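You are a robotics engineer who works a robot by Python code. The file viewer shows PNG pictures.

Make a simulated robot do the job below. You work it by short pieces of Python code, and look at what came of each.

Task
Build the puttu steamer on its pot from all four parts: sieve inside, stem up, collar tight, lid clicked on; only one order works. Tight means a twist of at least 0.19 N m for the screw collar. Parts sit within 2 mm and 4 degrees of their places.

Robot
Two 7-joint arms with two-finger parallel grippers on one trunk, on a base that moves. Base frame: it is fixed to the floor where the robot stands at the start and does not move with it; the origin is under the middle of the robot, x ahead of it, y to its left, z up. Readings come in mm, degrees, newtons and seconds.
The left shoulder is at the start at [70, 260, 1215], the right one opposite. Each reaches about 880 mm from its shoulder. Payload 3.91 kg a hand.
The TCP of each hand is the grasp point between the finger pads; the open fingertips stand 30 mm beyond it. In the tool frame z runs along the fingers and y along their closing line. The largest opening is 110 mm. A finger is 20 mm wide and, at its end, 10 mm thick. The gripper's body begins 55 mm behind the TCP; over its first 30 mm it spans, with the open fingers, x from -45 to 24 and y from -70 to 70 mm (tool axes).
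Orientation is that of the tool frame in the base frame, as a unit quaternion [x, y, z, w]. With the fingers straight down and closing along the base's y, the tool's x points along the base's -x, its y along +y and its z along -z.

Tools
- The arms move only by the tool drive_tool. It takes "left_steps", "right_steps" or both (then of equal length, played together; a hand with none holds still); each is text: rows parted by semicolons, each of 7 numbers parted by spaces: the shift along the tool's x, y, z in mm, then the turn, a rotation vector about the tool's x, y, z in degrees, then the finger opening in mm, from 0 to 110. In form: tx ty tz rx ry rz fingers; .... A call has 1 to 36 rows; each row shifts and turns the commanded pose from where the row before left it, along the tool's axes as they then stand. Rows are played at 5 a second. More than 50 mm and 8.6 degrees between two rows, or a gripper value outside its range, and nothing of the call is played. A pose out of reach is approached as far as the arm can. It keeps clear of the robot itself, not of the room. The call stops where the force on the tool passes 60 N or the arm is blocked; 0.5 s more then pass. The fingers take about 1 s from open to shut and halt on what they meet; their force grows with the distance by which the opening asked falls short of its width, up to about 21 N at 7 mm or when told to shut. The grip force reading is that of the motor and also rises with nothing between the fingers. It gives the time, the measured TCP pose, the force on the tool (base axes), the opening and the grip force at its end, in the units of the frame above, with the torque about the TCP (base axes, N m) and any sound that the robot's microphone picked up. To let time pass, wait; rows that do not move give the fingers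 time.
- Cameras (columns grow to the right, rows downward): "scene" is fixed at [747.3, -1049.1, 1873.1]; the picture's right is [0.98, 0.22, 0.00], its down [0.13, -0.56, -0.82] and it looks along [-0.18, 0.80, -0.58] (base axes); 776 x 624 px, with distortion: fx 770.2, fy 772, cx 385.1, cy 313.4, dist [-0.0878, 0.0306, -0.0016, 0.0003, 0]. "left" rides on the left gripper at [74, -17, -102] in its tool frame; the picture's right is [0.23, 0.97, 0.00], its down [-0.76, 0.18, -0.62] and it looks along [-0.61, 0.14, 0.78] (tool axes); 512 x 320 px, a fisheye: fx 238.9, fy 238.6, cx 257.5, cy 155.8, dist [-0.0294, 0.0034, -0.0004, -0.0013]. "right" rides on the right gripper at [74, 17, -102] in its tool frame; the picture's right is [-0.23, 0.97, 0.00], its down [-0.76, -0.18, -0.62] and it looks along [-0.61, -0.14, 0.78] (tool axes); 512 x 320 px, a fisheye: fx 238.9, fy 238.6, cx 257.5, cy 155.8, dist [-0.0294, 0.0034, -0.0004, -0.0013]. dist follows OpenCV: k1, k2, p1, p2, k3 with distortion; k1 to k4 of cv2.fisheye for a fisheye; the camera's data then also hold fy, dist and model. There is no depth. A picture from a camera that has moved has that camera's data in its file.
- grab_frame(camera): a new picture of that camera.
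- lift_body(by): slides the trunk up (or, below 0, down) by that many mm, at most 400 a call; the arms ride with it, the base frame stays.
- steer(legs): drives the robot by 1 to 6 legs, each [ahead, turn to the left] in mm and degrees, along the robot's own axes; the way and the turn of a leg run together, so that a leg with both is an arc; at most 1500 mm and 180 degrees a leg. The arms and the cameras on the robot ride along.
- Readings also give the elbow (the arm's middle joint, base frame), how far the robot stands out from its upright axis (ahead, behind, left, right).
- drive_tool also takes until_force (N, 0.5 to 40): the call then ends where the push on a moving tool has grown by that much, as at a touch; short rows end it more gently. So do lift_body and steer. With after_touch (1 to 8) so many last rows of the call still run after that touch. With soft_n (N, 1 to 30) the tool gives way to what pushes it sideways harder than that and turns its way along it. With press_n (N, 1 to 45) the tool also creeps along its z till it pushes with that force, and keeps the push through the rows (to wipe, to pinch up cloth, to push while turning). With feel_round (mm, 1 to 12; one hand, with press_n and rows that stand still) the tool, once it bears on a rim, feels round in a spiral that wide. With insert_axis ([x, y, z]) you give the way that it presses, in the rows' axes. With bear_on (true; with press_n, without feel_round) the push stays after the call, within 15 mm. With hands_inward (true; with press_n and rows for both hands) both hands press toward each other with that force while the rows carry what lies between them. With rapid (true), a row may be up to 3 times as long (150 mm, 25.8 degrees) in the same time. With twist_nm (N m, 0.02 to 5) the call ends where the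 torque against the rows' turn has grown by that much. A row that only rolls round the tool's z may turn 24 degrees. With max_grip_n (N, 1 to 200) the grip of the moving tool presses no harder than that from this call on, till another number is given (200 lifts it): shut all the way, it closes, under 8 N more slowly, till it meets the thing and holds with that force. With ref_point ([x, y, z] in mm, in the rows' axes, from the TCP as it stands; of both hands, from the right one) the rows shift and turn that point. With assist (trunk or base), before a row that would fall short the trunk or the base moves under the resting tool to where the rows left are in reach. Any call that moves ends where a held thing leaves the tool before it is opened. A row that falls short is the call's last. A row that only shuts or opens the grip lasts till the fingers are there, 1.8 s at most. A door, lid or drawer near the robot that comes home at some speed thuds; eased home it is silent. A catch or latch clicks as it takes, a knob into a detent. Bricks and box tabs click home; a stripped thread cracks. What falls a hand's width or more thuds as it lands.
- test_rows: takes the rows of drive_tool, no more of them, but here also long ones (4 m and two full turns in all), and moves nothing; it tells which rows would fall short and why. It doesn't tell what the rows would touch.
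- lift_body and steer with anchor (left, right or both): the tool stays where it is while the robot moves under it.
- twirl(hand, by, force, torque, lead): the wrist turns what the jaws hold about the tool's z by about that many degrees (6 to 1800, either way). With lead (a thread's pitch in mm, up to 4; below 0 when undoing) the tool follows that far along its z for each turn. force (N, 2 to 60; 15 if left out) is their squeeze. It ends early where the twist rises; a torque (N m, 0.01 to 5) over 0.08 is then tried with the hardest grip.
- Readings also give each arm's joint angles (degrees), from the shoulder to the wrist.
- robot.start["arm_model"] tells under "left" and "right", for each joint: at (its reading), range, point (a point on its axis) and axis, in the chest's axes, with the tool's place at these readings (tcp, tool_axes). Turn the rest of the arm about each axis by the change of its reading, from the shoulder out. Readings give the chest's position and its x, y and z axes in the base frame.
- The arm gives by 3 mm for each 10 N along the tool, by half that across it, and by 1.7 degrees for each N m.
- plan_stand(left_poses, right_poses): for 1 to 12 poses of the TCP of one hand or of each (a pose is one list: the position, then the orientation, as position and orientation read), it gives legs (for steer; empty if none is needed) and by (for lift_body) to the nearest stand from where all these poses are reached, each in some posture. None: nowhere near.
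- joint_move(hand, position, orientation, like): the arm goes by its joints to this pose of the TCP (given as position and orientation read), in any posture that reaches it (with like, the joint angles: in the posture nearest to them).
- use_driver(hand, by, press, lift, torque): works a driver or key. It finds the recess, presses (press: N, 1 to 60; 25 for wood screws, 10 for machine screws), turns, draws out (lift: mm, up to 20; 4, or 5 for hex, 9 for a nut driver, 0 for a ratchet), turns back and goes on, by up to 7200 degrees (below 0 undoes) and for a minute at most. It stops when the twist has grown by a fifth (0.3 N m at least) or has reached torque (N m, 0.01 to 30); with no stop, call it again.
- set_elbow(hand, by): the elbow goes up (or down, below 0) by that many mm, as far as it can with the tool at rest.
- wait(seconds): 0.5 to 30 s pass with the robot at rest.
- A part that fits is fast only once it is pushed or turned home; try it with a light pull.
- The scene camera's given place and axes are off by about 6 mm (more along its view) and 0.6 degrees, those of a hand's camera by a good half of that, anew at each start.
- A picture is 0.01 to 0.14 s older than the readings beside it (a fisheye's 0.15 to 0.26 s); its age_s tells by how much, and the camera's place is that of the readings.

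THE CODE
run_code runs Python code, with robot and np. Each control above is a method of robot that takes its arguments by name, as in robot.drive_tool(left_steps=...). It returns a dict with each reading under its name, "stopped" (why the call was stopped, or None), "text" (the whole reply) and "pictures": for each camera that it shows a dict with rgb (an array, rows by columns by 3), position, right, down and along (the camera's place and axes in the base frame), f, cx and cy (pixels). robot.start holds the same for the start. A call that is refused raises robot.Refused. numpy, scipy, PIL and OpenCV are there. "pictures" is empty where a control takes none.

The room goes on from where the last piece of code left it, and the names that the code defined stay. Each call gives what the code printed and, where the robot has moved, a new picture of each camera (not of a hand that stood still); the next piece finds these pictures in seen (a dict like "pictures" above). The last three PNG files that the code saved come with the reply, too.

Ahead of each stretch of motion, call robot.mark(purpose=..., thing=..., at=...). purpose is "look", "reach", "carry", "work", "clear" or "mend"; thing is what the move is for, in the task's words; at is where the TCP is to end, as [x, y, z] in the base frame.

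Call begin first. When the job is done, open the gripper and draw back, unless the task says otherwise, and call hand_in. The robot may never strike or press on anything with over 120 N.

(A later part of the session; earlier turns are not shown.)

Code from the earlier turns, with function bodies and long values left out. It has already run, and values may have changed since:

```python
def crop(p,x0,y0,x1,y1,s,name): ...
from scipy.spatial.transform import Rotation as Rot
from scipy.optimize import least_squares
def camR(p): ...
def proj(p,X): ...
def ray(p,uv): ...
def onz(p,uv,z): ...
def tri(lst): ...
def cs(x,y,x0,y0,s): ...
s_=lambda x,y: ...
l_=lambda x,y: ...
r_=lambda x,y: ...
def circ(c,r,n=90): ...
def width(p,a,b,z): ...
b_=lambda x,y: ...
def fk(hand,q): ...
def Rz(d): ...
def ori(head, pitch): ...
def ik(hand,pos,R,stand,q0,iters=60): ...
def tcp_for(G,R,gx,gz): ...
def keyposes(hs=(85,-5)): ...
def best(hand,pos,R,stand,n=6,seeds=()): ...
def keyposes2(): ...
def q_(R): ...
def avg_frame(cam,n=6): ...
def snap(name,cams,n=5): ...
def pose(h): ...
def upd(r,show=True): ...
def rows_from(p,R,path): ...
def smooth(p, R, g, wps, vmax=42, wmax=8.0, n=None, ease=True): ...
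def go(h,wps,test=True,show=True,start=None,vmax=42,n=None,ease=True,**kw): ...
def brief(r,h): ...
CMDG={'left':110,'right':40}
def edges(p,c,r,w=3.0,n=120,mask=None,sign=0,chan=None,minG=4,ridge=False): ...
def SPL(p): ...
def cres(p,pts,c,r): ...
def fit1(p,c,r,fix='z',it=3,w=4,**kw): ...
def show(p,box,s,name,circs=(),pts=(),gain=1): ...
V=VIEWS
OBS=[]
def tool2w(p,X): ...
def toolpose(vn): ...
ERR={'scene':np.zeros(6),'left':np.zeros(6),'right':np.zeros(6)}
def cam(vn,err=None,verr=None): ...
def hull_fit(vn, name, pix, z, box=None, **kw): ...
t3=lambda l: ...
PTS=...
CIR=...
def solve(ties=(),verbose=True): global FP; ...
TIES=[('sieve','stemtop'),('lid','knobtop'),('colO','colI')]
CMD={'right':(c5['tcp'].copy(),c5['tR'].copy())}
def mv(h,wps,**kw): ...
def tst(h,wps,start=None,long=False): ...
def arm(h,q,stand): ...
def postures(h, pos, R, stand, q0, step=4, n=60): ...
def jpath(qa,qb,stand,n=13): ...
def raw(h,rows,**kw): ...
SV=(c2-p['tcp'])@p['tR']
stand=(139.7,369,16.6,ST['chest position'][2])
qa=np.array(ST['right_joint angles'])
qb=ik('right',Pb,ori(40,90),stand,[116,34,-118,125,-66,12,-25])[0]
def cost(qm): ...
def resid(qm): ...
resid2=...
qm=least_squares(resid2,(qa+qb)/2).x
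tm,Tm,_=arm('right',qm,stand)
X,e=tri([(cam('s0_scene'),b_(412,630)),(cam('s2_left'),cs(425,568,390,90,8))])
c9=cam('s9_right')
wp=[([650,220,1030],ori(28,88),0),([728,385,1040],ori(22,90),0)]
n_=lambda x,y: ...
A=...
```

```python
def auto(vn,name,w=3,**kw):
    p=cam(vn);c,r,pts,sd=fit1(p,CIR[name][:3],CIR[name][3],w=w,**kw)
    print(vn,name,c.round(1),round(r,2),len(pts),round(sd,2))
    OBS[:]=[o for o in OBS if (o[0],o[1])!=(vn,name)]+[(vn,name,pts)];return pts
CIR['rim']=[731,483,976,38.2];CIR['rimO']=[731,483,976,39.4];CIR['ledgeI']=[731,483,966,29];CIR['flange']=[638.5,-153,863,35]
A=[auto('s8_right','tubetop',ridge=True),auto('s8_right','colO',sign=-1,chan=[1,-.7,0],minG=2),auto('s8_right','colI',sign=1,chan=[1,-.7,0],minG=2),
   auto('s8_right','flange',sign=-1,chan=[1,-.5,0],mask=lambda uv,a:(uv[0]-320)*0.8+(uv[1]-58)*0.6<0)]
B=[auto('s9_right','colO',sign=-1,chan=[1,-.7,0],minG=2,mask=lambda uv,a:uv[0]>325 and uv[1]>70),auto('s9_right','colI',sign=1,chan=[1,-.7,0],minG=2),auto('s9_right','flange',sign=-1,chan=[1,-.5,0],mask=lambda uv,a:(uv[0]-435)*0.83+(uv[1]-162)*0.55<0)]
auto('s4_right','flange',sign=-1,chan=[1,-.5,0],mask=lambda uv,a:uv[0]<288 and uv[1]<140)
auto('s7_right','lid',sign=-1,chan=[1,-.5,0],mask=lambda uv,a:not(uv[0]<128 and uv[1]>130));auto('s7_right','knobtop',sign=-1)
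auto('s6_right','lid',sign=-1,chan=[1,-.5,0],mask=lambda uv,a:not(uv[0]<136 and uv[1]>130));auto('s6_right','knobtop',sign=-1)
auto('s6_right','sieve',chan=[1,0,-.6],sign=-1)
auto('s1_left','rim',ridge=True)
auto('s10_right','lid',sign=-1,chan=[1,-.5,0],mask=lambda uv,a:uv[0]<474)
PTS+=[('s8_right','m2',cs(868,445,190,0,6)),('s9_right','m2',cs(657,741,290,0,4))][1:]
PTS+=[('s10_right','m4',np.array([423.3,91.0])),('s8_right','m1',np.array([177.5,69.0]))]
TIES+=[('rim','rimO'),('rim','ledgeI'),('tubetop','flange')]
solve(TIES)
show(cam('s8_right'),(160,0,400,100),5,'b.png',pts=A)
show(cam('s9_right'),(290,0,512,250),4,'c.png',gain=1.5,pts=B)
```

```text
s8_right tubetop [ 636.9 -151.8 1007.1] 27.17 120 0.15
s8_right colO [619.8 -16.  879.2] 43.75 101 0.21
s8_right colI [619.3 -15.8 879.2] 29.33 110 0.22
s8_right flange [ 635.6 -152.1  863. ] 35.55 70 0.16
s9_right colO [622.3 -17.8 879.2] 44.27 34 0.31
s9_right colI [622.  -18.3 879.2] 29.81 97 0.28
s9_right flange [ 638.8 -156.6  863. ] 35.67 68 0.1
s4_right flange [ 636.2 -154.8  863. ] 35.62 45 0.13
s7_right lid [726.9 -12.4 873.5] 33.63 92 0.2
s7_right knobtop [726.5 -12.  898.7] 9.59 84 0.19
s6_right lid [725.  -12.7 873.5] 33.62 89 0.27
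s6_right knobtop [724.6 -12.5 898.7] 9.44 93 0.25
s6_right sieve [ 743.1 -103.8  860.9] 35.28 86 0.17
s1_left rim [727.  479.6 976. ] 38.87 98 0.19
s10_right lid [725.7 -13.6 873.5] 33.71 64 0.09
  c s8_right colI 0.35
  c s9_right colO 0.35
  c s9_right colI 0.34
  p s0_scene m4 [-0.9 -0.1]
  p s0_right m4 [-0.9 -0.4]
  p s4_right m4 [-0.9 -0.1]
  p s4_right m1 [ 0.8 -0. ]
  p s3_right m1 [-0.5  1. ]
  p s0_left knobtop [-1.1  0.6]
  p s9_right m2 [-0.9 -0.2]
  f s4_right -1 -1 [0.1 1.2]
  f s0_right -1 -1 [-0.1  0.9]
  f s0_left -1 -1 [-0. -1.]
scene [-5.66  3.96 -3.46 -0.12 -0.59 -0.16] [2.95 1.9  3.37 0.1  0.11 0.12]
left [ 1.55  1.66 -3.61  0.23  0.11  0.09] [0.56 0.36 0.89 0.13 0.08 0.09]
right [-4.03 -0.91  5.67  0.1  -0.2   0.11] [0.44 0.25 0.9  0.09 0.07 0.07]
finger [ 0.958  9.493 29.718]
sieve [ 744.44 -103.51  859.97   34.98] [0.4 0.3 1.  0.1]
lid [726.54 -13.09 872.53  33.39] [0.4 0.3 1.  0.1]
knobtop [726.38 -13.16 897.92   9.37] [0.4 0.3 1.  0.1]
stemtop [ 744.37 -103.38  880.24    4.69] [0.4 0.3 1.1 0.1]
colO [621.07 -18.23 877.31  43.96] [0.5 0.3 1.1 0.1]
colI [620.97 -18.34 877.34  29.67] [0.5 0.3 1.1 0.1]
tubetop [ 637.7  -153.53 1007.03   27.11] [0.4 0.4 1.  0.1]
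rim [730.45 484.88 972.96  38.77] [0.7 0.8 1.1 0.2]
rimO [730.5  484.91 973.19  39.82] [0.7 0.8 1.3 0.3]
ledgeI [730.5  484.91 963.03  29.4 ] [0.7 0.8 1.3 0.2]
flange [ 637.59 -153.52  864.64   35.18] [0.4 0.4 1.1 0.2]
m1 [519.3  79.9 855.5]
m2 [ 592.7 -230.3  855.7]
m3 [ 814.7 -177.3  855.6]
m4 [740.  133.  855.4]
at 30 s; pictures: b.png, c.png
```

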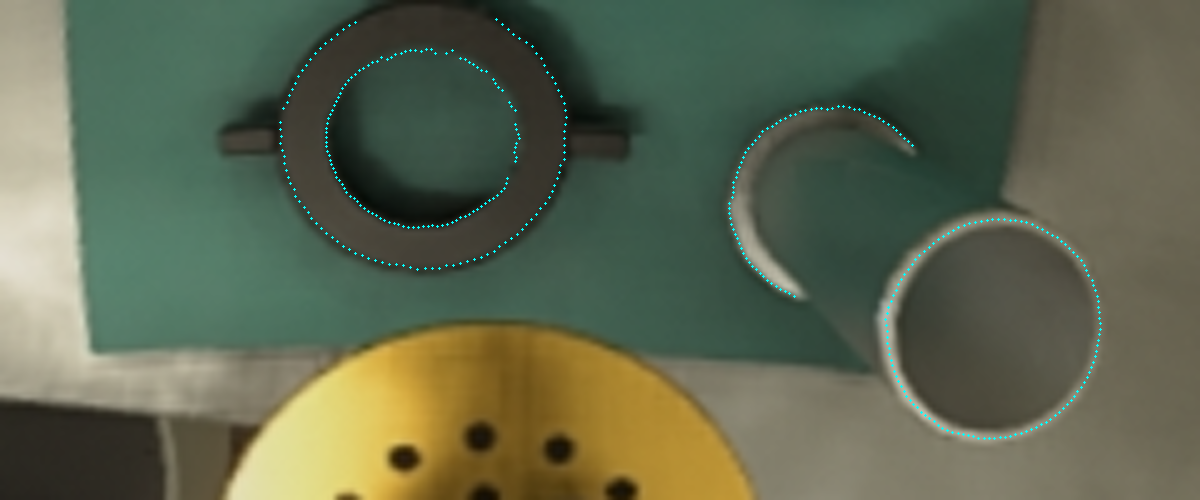

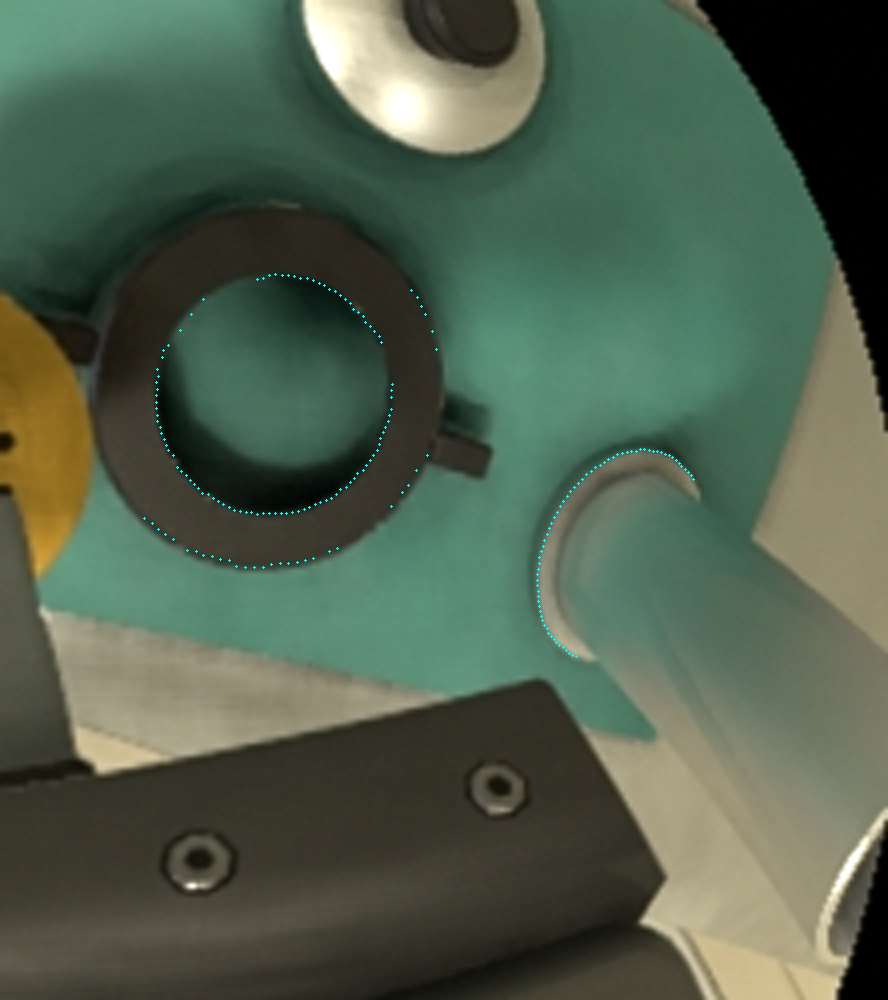

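```python
def held(vn,c_tool,r,fix='r',R0=None,**kw):
    # fit a level circle that rides with the tool
    p=cam(vn);c,r,pts,sd=fit1(p,tool2w(p,c_tool)[0],r,fix=fix,**kw)
    return c,(c-p['tcp'])@p['tR'],pts,sd
for vn in('s7_right','s8_right','s10_right'):
    c,SV,pts,sd=held(vn,SV,35,chan=[1,0,-1],sign=-1,w=3);print(vn,SV,len(pts),sd)
NK=CIR['rimO'][:3].copy()
R=ori(22,90);t=np.array([NK[0],NK[1],1017])-R@[SV[0],SV[1],0];print(t)
mv('right',[([t[0],t[1]-25,1036],R,0),(t,R,0)],vmax=28)
snap('s11',['right','scene'],5)
p=cam('s11_right');print(p['tcp'])
show(p,(180,30,340,190),6,'a.png',circs=[(NK,39.8)])
show(cam('s11_scene'),(480,210,570,320),8,'b.png',circs=[(NK,39.8)])
```

```text
s7_right [-1.856 -0.208 33.797] 91 0.15929976749974964
s8_right [-1.721 -0.4   33.587] 87 0.21802909681375188
s10_right [-1.89  -0.589 33.529] 86 0.25860577050814243
[ 732.474  485.076 1017.   ]
t 31.5 stopped: None | pos [ 733.2  484.6 1016.7] head 21.9 pitch 89.9 ytilt 0.02
  F [-0.4, -0.3, -1.3] M [-0.01, 0.02, -0.01] w 10.9 gf 21.1 q [104.8, -0.1, -116.8, 68.6, -70.1, 23.3, -25.8] elbow [629.3, 274.3, 1339.9]
  > right joints allow a turn about the tool's z of: [200.0, -160.0]
[ 734.018  485.016 1017.547]
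at 32 s; pictures: scene, right, a.png, b.png
```

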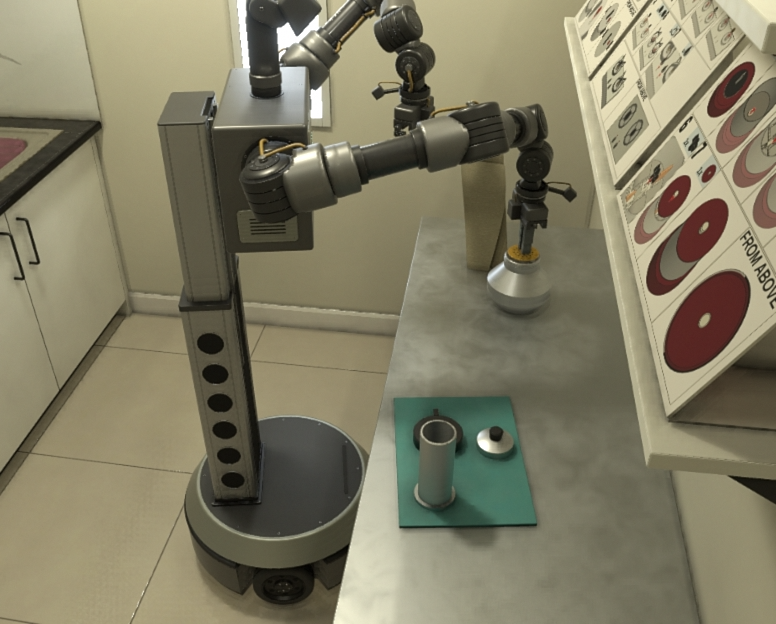

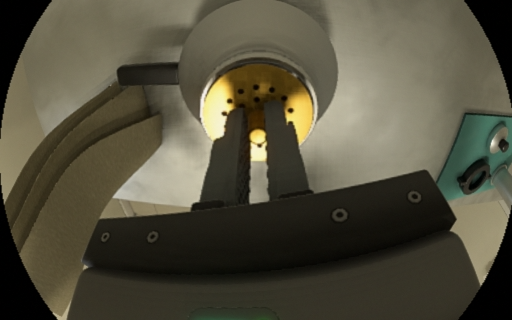

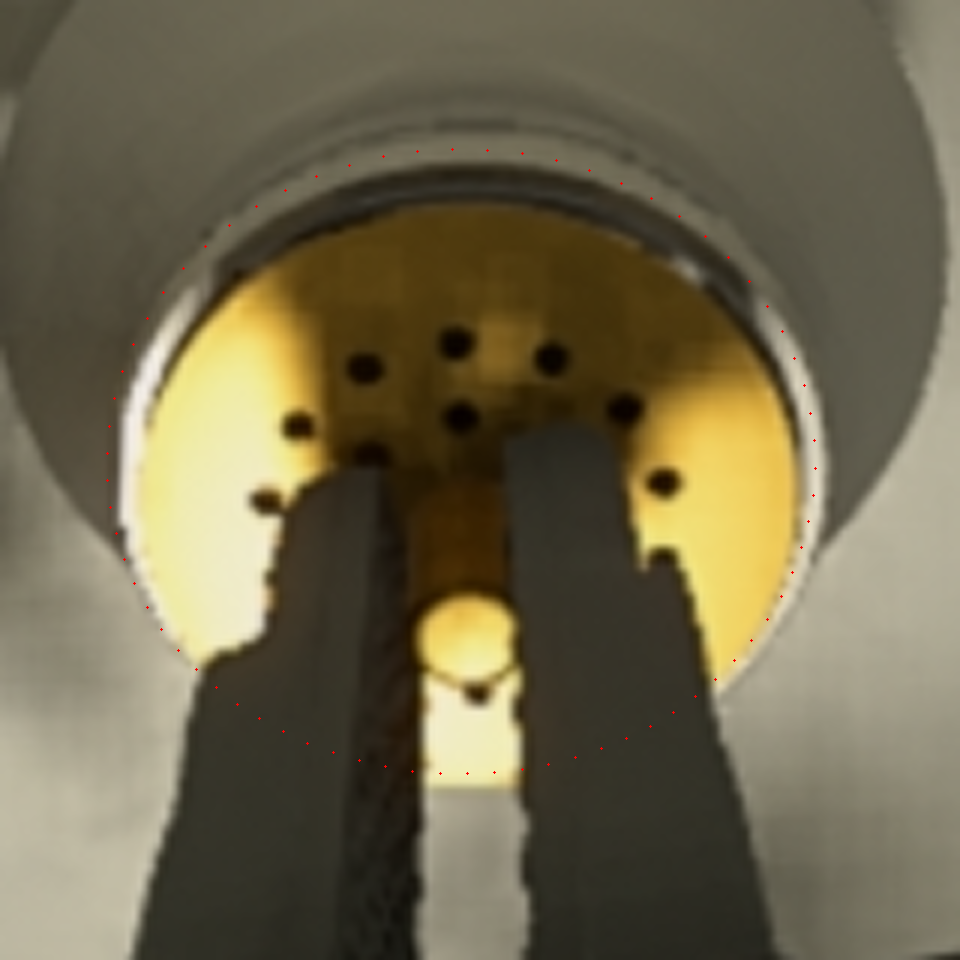

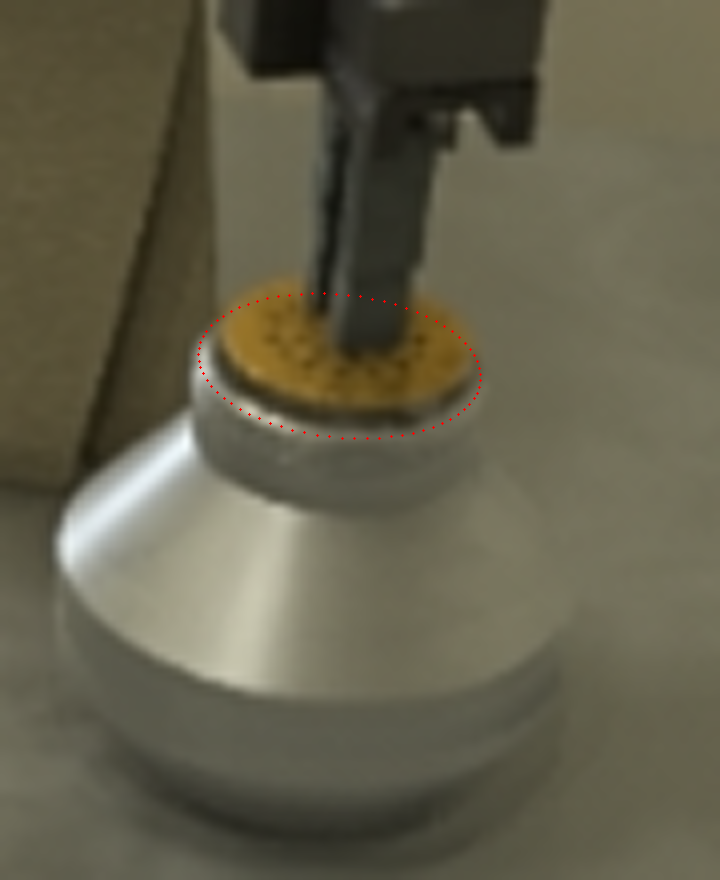

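```python
p=cam('s11_right')
k_=lambda x,y:cs(x,y,180,30,6)
pts=hull_fit('s11_right','rimO',[k_(119,480),k_(470,166),k_(828,480),k_(735,678),k_(185,658)],973.2,mask=lambda uv,a:(uv[1]<140 and (uv[0]<207 or uv[0]>308) and uv[1]>82) or (uv[1]<68))
c,SV,sp,sd=held('s11_right',SV,35,chan=[1,0,-1],sign=-1,w=3);print('sieve',c,SV)
for fix in('z','r'):
    o=least_squares(lambda v:cres(p,pts,[v[0],v[1],973.2] if fix=='z' else v,v[2] if fix=='z' else 39.8),[730,484,39.8 if fix=='z' else 973]);print(fix,o.x,np.std(o.fun),'offset',o.x[:2]-c[:2])
auto('s11_right','lid',sign=-1,chan=[1,-.5,0],mask=lambda uv,a:uv[0]<500)
solve(TIES,False);print(CIR['rimO'],CIR['ledgeI'],ERR['right'])
p=cam('s11_right');c,SV,sp,sd=held('s11_right',SV,35,chan=[1,0,-1],sign=-1,w=3);print('sieve',c,SV,'tcp',p['tcp'],'off',CIR['rimO'][:3]-c)
show(p,(180,30,340,190),6,'a.png',circs=[(CIR['rimO'][:3],CIR['rimO'][3])],pts=[pts,sp])
```

```text
s11_right rimO [729.3 483.4 973.2] 39.83 62 0.23
sieve [732.147 484.415 983.022] [-2.002 -0.17  34.522]
z [729.288 483.424  39.833] 0.22505498975941235 offset [-2.86  -0.991]
r [729.35  483.434 973.316] 0.22505498986899639 offset [-2.798 -0.981]
s11_right lid [729.9 -11.  872.5] 33.48 65 0.14
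[730.119 483.818 974.49   39.469] [730.115 483.893 964.239  29.177] [-3.957 -0.901  5.76   0.13  -0.19   0.052]
sieve [732.322 484.693 983.078] [-1.984 -0.166 34.546] tcp [ 734.195  485.337 1017.624] off [-2.203 -0.875 -8.587]
at 32 s; pictures: a.png
```

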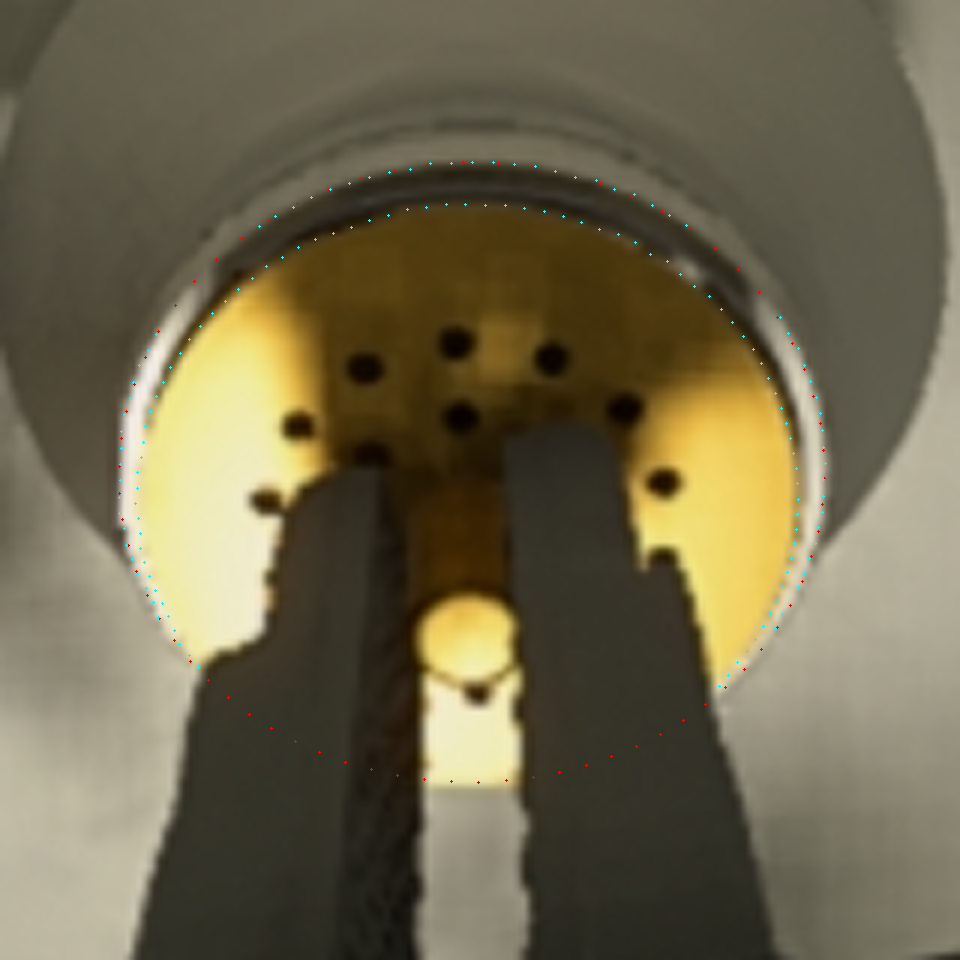

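```python
def rel(h,steps,g=None,R=None):
    # world-frame shifts -> rows
    R=CMD[h][1] if R is None else R
    return '; '.join(' '.join('%.2f'%v for v in R.T@np.array(s[:3],float))+' 0 0 0 %.1f'%(s[3] if len(s)>3 else (CMDG[h] if g is None else g)) for s in steps)
r=raw('right',rel('right',[(-2.6,-1.0,-1),(0,0,-2)]+[(0,0,-2)]*10),until_force=3)
snap('s12',['right','scene'],4)
p=cam('s12_right');print(p['tcp'])
c,SV2,sp,sd=held('s12_right',SV,35,chan=[1,0,-1],sign=-1,w=3);print('sieve',c,SV2)
show(p,(180,30,340,190),6,'a.png',circs=[(CIR['rimO'][:3],CIR['rimO'][3])])
show(cam('s12_scene'),(480,210,570,320),8,'b.png')
```

```text
t 33.1 stopped: stopped in row 5 (right hand): the force on the tool changed by as much as was asked; the commanded pose now lies on the row's line, as far along as the tool got | pos [ 730.4  483.8 1011.3] head 21.9 pitch 89.9 ytilt 0.13
  F [1.7, 0.1, -0.1] M [-0.01, 0.0, 0.0] w 10.9 gf 20.8 q [104.3, 0.2, -116.6, 69.5, -69.9, 22.4, -25.2] elbow [627.2, 270.4, 1333.3]
  > right joints allow a turn about the tool's z of: [200.0, -160.0]
  > stopped in row 5 (right hand): the force on the tool changed by as much as was asked; the commanded pose now lies on the row's line, as far along as the tool got
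[ 730.405  484.586 1012.023]
sieve [728.849 484.138 978.317] [-1.663 -0.241 33.702]
at 33 s; pictures: scene, right, a.png, b.png
```

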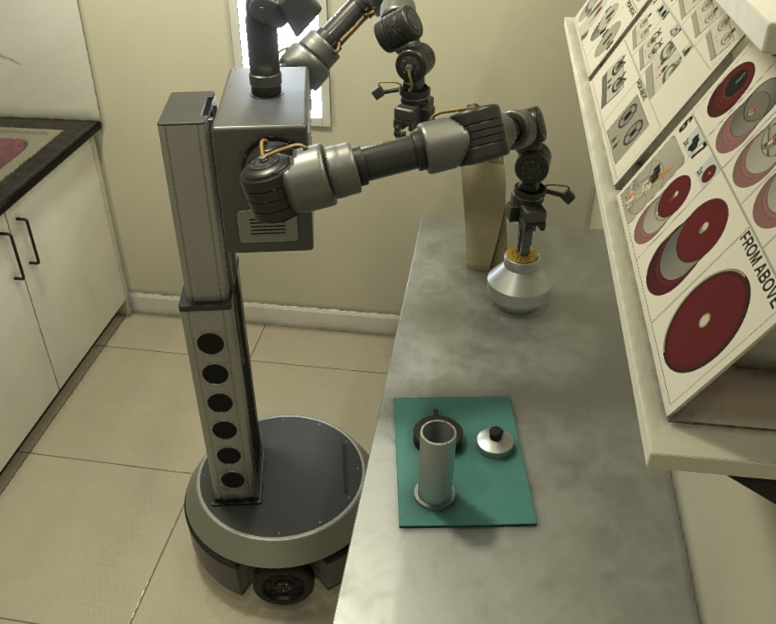

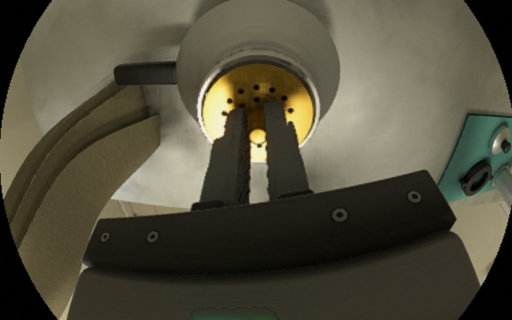

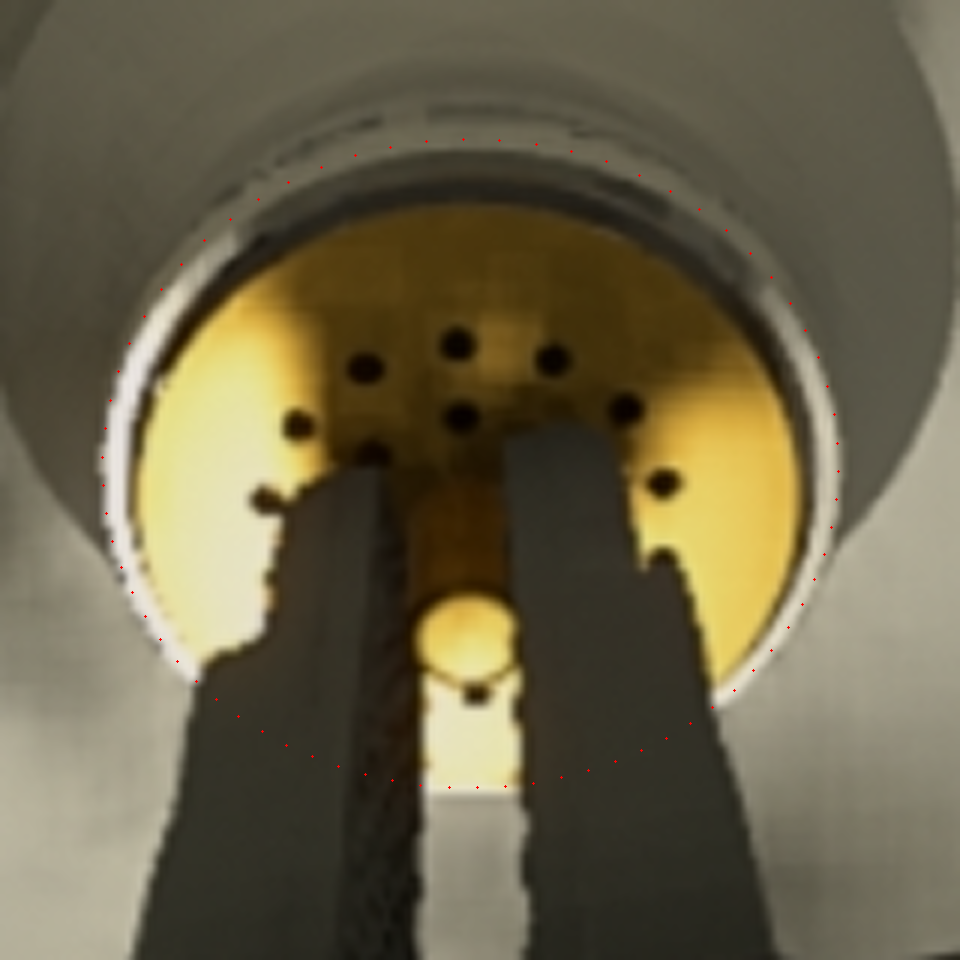

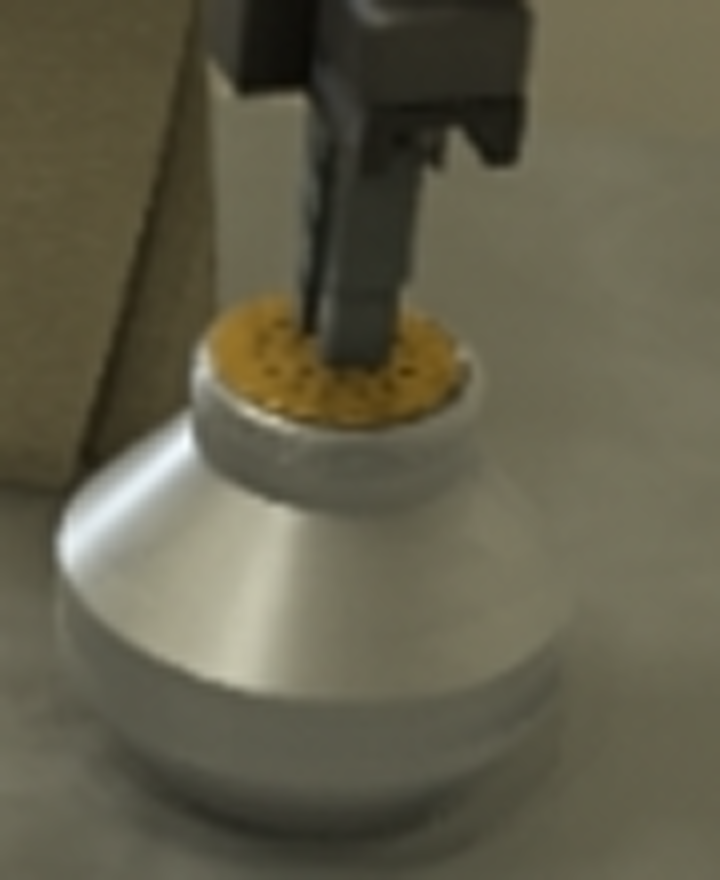

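```python
pts=hull_fit('s12_right','rimO',[k_(104,480),k_(470,151),k_(840,480),k_(735,697),k_(185,672)],974.5,mask=lambda uv,a:(uv[1]<142 and (uv[0]<209 or uv[0]>306) and uv[1]>82) or (uv[1]<66))
for z in(973.5,974.5,975.5,976.5):
    o=least_squares(lambda v:cres(p,pts,[v[0],v[1],z],v[2]),[730,484,39.8]);print(z,o.x,np.std(o.fun),'offset',o.x[:2]-c[:2])
```

```text
s12_right rimO [729.  483.6 974.5] 39.55 68 0.25
973.5 [728.522 483.522  39.83 ] 0.25061068908325984 offset [-0.327 -0.617]
974.5 [729.061 483.612  39.534] 0.2506106901368559 offset [ 0.212 -0.526]
975.5 [729.599 483.703  39.239] 0.2506106913135889 offset [ 0.751 -0.435]
976.5 [730.138 483.794  38.944] 0.2506106924399755 offset [ 1.29  -0.344]
at 33 s; pictures: none, as the robot has not moved
```

```python
r=raw('right',rel('right',[(1.0,-0.3,-1)]+[(0,0,-2)]*8),until_force=5)
snap('s13',['right','scene'],4)
p=cam('s13_right');print(p['tcp'])
c,SV2,sp,sd=held('s13_right',SV,35,chan=[1,0,-1],sign=-1,w=3);print('sieve',c,SV2)
show(p,(180,30,340,190),6,'a.png',circs=[(CIR['rimO'][:3],CIR['rimO'][3])])
show(cam('s13_scene'),(480,210,570,320),8,'b.png')
```

```text
t 34.4 stopped: stopped in row 4 (right hand): the force on the tool changed by as much as was asked; the commanded pose now lies on the row's line, as far along as the tool got | pos [ 732.8  483.6 1009.5] head 21.9 pitch 89.9 ytilt 0.13
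  F [-0.2, -0.1, 0.2] M [-0.01, -0.01, 0.01] w 10.9 gf 20.8 q [104.1, 0.1, -116.7, 69.0, -69.8, 22.5, -25.6] elbow [629.5, 273.8, 1335.3]
  > right joints allow a turn about the tool's z of: [200.0, -160.0]
  > stopped in row 4 (right hand): the force on the tool changed by as much as was asked; the commanded pose now lies on the row's line, as far along as the tool got
[ 732.263  484.051 1010.252]
sieve [730.32  483.349 977.234] [-2.097 -0.119 33.016]
at 34 s; pictures: scene, a.png, b.png
```

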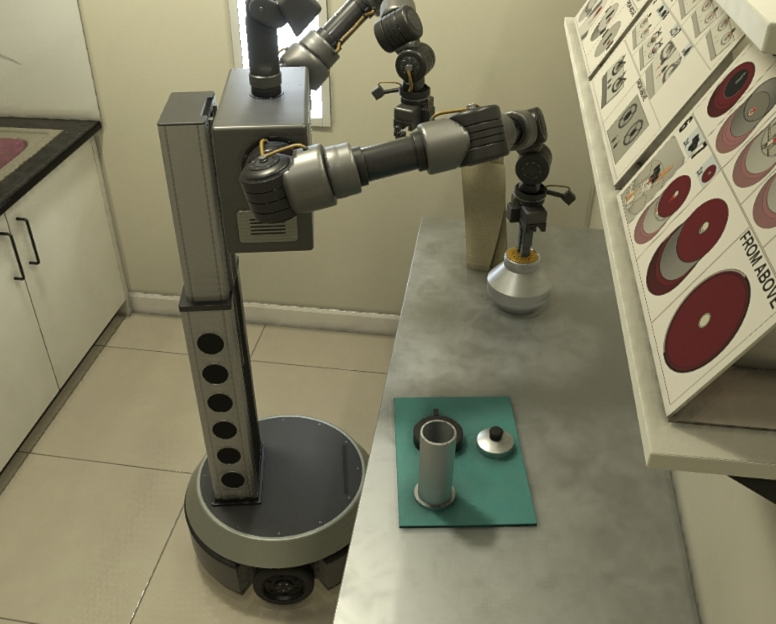

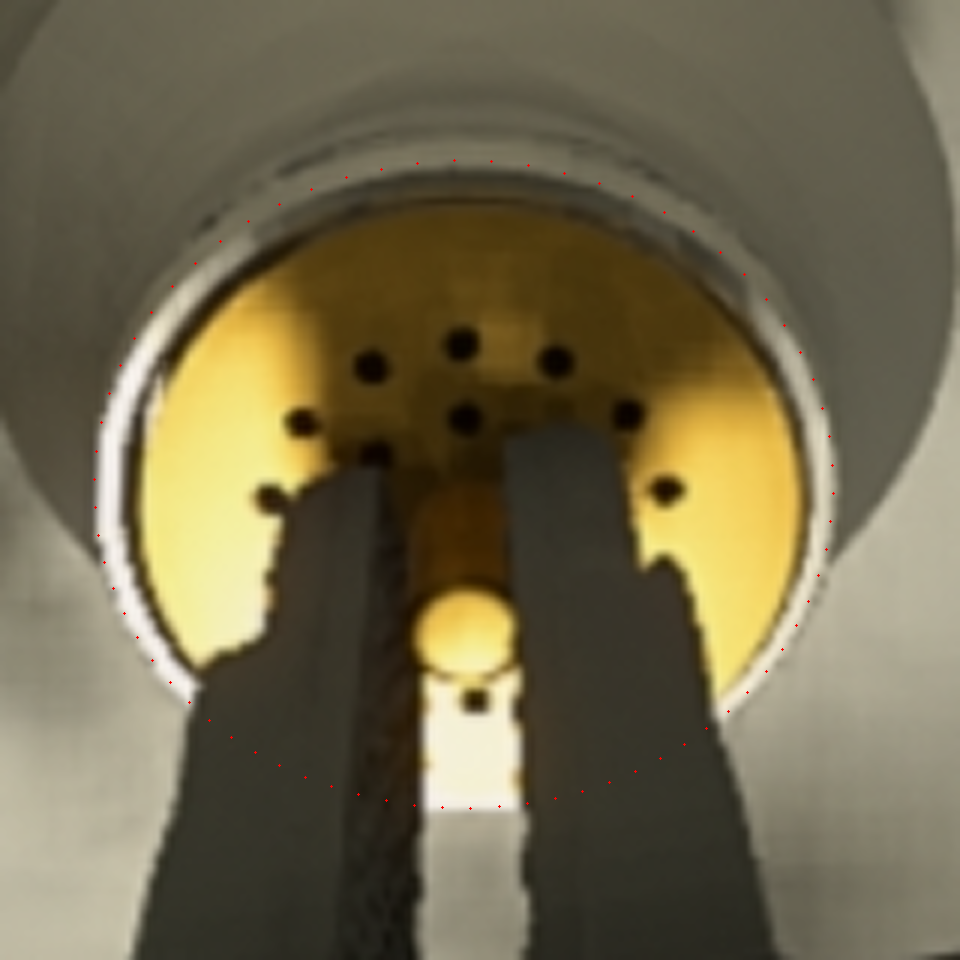

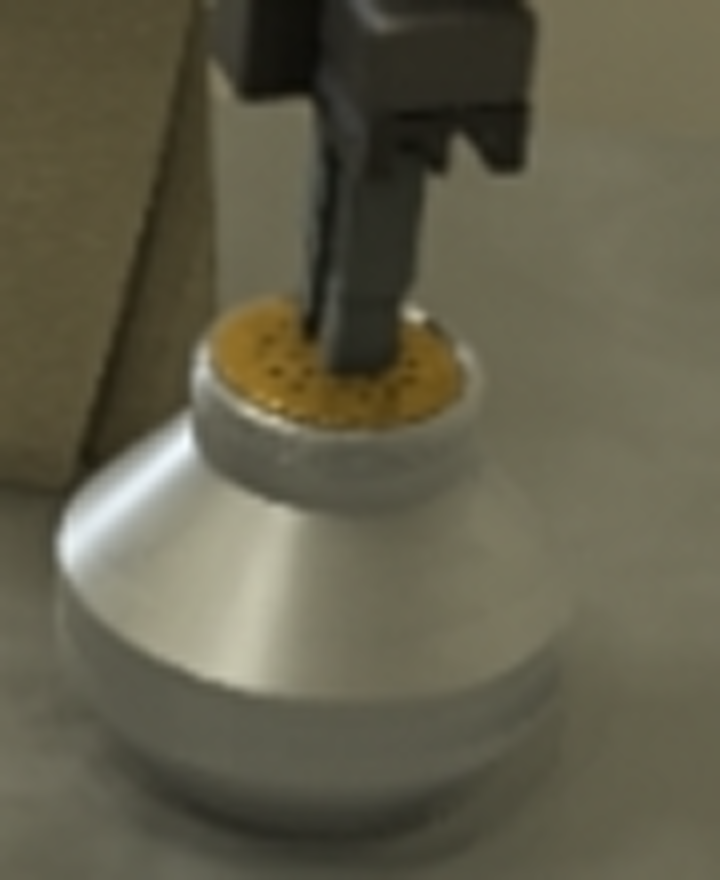

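```python
def blob(p,uv,rad=3.2):
    im=p['rgb'].astype(float).sum(2)
    for i in range(3):
        x0,y0=int(round(uv[0])),int(round(uv[1]));ys,xs=np.mgrid[y0-5:y0+6,x0-5:x0+6];w=im[y0-5:y0+6,x0-5:x0+6]
        d=np.hypot(xs-uv[0],ys-uv[1]);bg=np.median(w[(d>rad)&(d<rad+1.5)]);m=np.clip(bg*0.85-w,0,None)*(d<rad+.5)
        uv=np.array([(m*xs).sum(),(m*ys).sum()])/m.sum()
    return uv
H11=[(266,500),(298,426),(365,368),(456,344),(552,358),(625,410),(663,482),(461,417),(478,693)]
H13=[(270,497),(302,422),(371,367),(462,344),(557,361),(628,415),(666,490),(466,418),(476,700)]
p11=cam('s11_right');p13=cam('s13_right')
u11=np.array([blob(p11,k_(*h)) for h in H11]);u13=np.array([blob(p13,k_(*h)) for h in H13])
Xh=(onz(p11,u11,p11['tcp'][2]-33.7)-p11['tcp'])@p11['tR']
st=(onz(p11,k_(468,638),p11['tcp'][2]-14.0)-p11['tcp'])@p11['tR'];print('stem top',st)
Xh=np.vstack([Xh,st]);u13=np.vstack([u13,k_(464,632)])
c0=np.array([-1.8,-0.3,33.7])
o=least_squares(lambda v:(proj(p13,tool2w(p13,Rot.from_rotvec(np.radians(v[3:])).apply(Xh-c0)+c0+v[:3]))-u13).ravel(),np.zeros(6));print(o.x,np.std(o.fun))
pts=hull_fit('s13_right','rimO',[k_(97,490),k_(470,170),k_(836,490),k_(735,705),k_(185,695)],974.5,mask=lambda uv,a:(uv[1]<144 and (uv[0]<209 or uv[0]>306) and uv[1]>84) or (uv[1]<68))
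cs_=tool2w(p13,c0+o.x[:3])[0];print(cs_)
for z in(973.5,974.5,975.5,976.5,977.5):
    o2=least_squares(lambda v:cres(p13,pts,[v[0],v[1],z],v[2]),[730,484,39.8]);print(z,o2.x,'offset',o2.x[:2]-cs_[:2])
```

```text
stem top [[-2.282 -0.219 13.999]]
[-0.721  0.058  0.518 -0.932 -3.237  0.929] 0.11903824233352713
s13_right rimO [729.5 483.6 974.5] 39.44 65 0.24
[729.882 483.304 976.031]
973.5 [728.946 483.508  39.74 ] offset [-0.936  0.204]
974.5 [729.504 483.596  39.441] offset [-0.379  0.292]
975.5 [730.061 483.684  39.142] offset [0.179 0.38 ]
976.5 [730.619 483.772  38.844] offset [0.736 0.468]
977.5 [731.176 483.86   38.545] offset [1.294 0.555]
at 34 s; pictures: none, as the robot has not moved
```

```python
r=raw('right','0.7 -0.2 0 0 0 0 0; 0.7 -0.2 0 0 0 0 0; 0.6 -0.15 0 0 0 0 0',until_force=2.5)
snap('s14',['right','scene'],4)
p=cam('s14_right');print(p['tcp'])
show(p,(180,30,340,190),6,'a.png')
show(cam('s14_scene'),(480,210,570,320),8,'b.png')
```

```text
t 35.5 stopped: None | pos [ 733.9  484.6 1010.4] head 21.9 pitch 89.9 ytilt 0.13
  F [0.8, -0.1, -0.5] M [-0.02, -0.01, 0.03] w 10.9 gf 21.2 q [104.1, -0.1, -116.9, 68.4, -69.8, 22.8, -26.0] elbow [628.0, 274.4, 1334.6]
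  > right joints allow a turn about the tool's z of: [200.0, -160.0]
[ 734.161  485.057 1011.008]
at 36 s; pictures: scene, a.png, b.png
```

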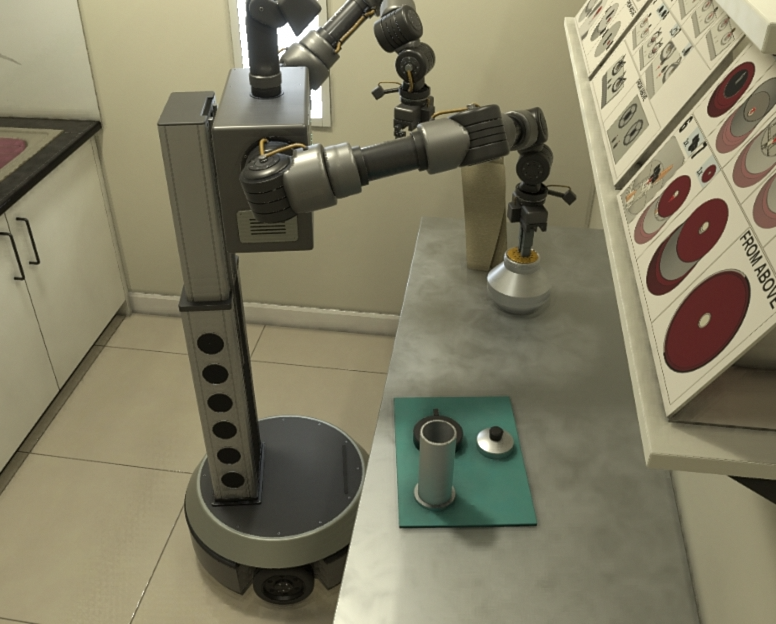

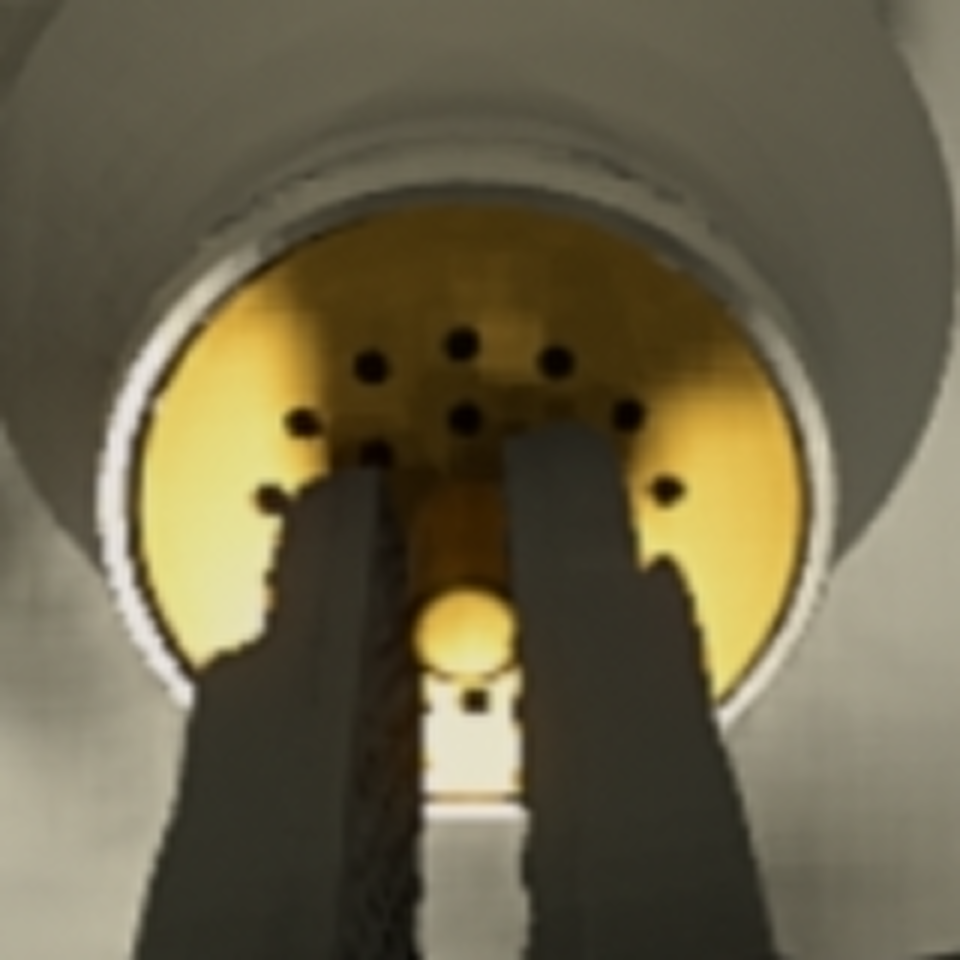

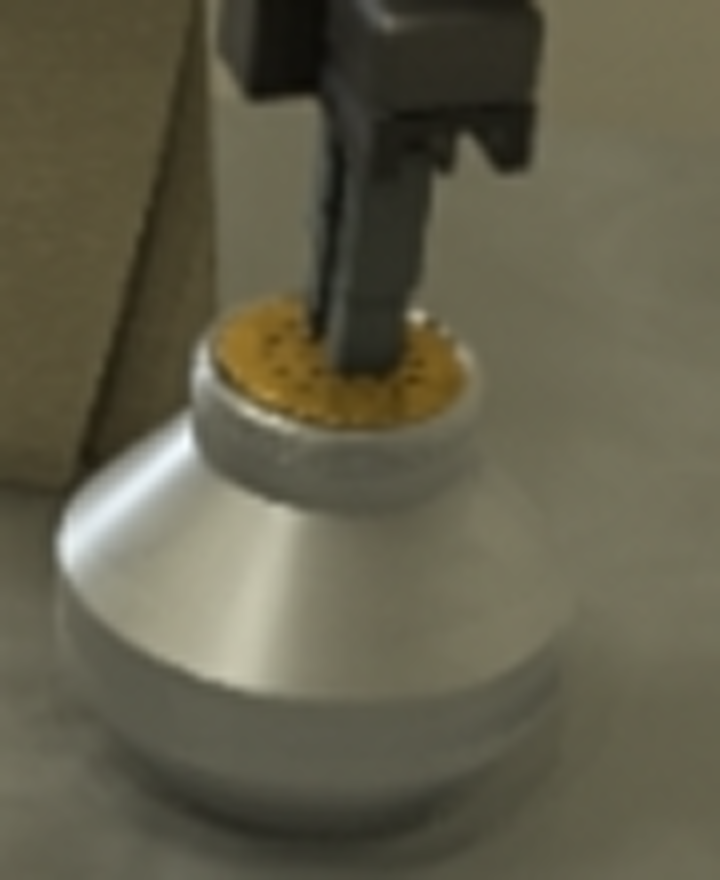

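```python
r=raw('right','; '.join(['0 0 2 0 0 0 0']*8),until_force=5)
snap('s15',['right','scene'],4)
p=cam('s15_right');print(p['tcp'])
show(p,(180,30,340,190),6,'a.png')
show(cam('s15_scene'),(480,210,570,320),8,'b.png')
```

```text
t 37.3 stopped: stopped in row 6 (right hand): the force on the tool changed by as much as was asked; the commanded pose now lies on the row's line, as far along as the tool got | pos [ 732.5  483.8 1002.4] head 21.8 pitch 90.0 ytilt 0.11
  F [0.2, 0.5, -0.8] M [-0.02, 0.03, 0.01] w 10.9 gf 21.1 q [103.2, -0.2, -117.1, 68.1, -69.4, 22.2, -26.0] elbow [627.9, 273.7, 1328.7]
  > right joints allow a turn about the tool's z of: [200.0, -160.0]
  > stopped in row 6 (right hand): the force on the tool changed by as much as was asked; the commanded pose now lies on the row's line, as far along as the tool got
[ 732.304  484.529 1002.534]
at 37 s; pictures: scene, right, a.png, b.png
```

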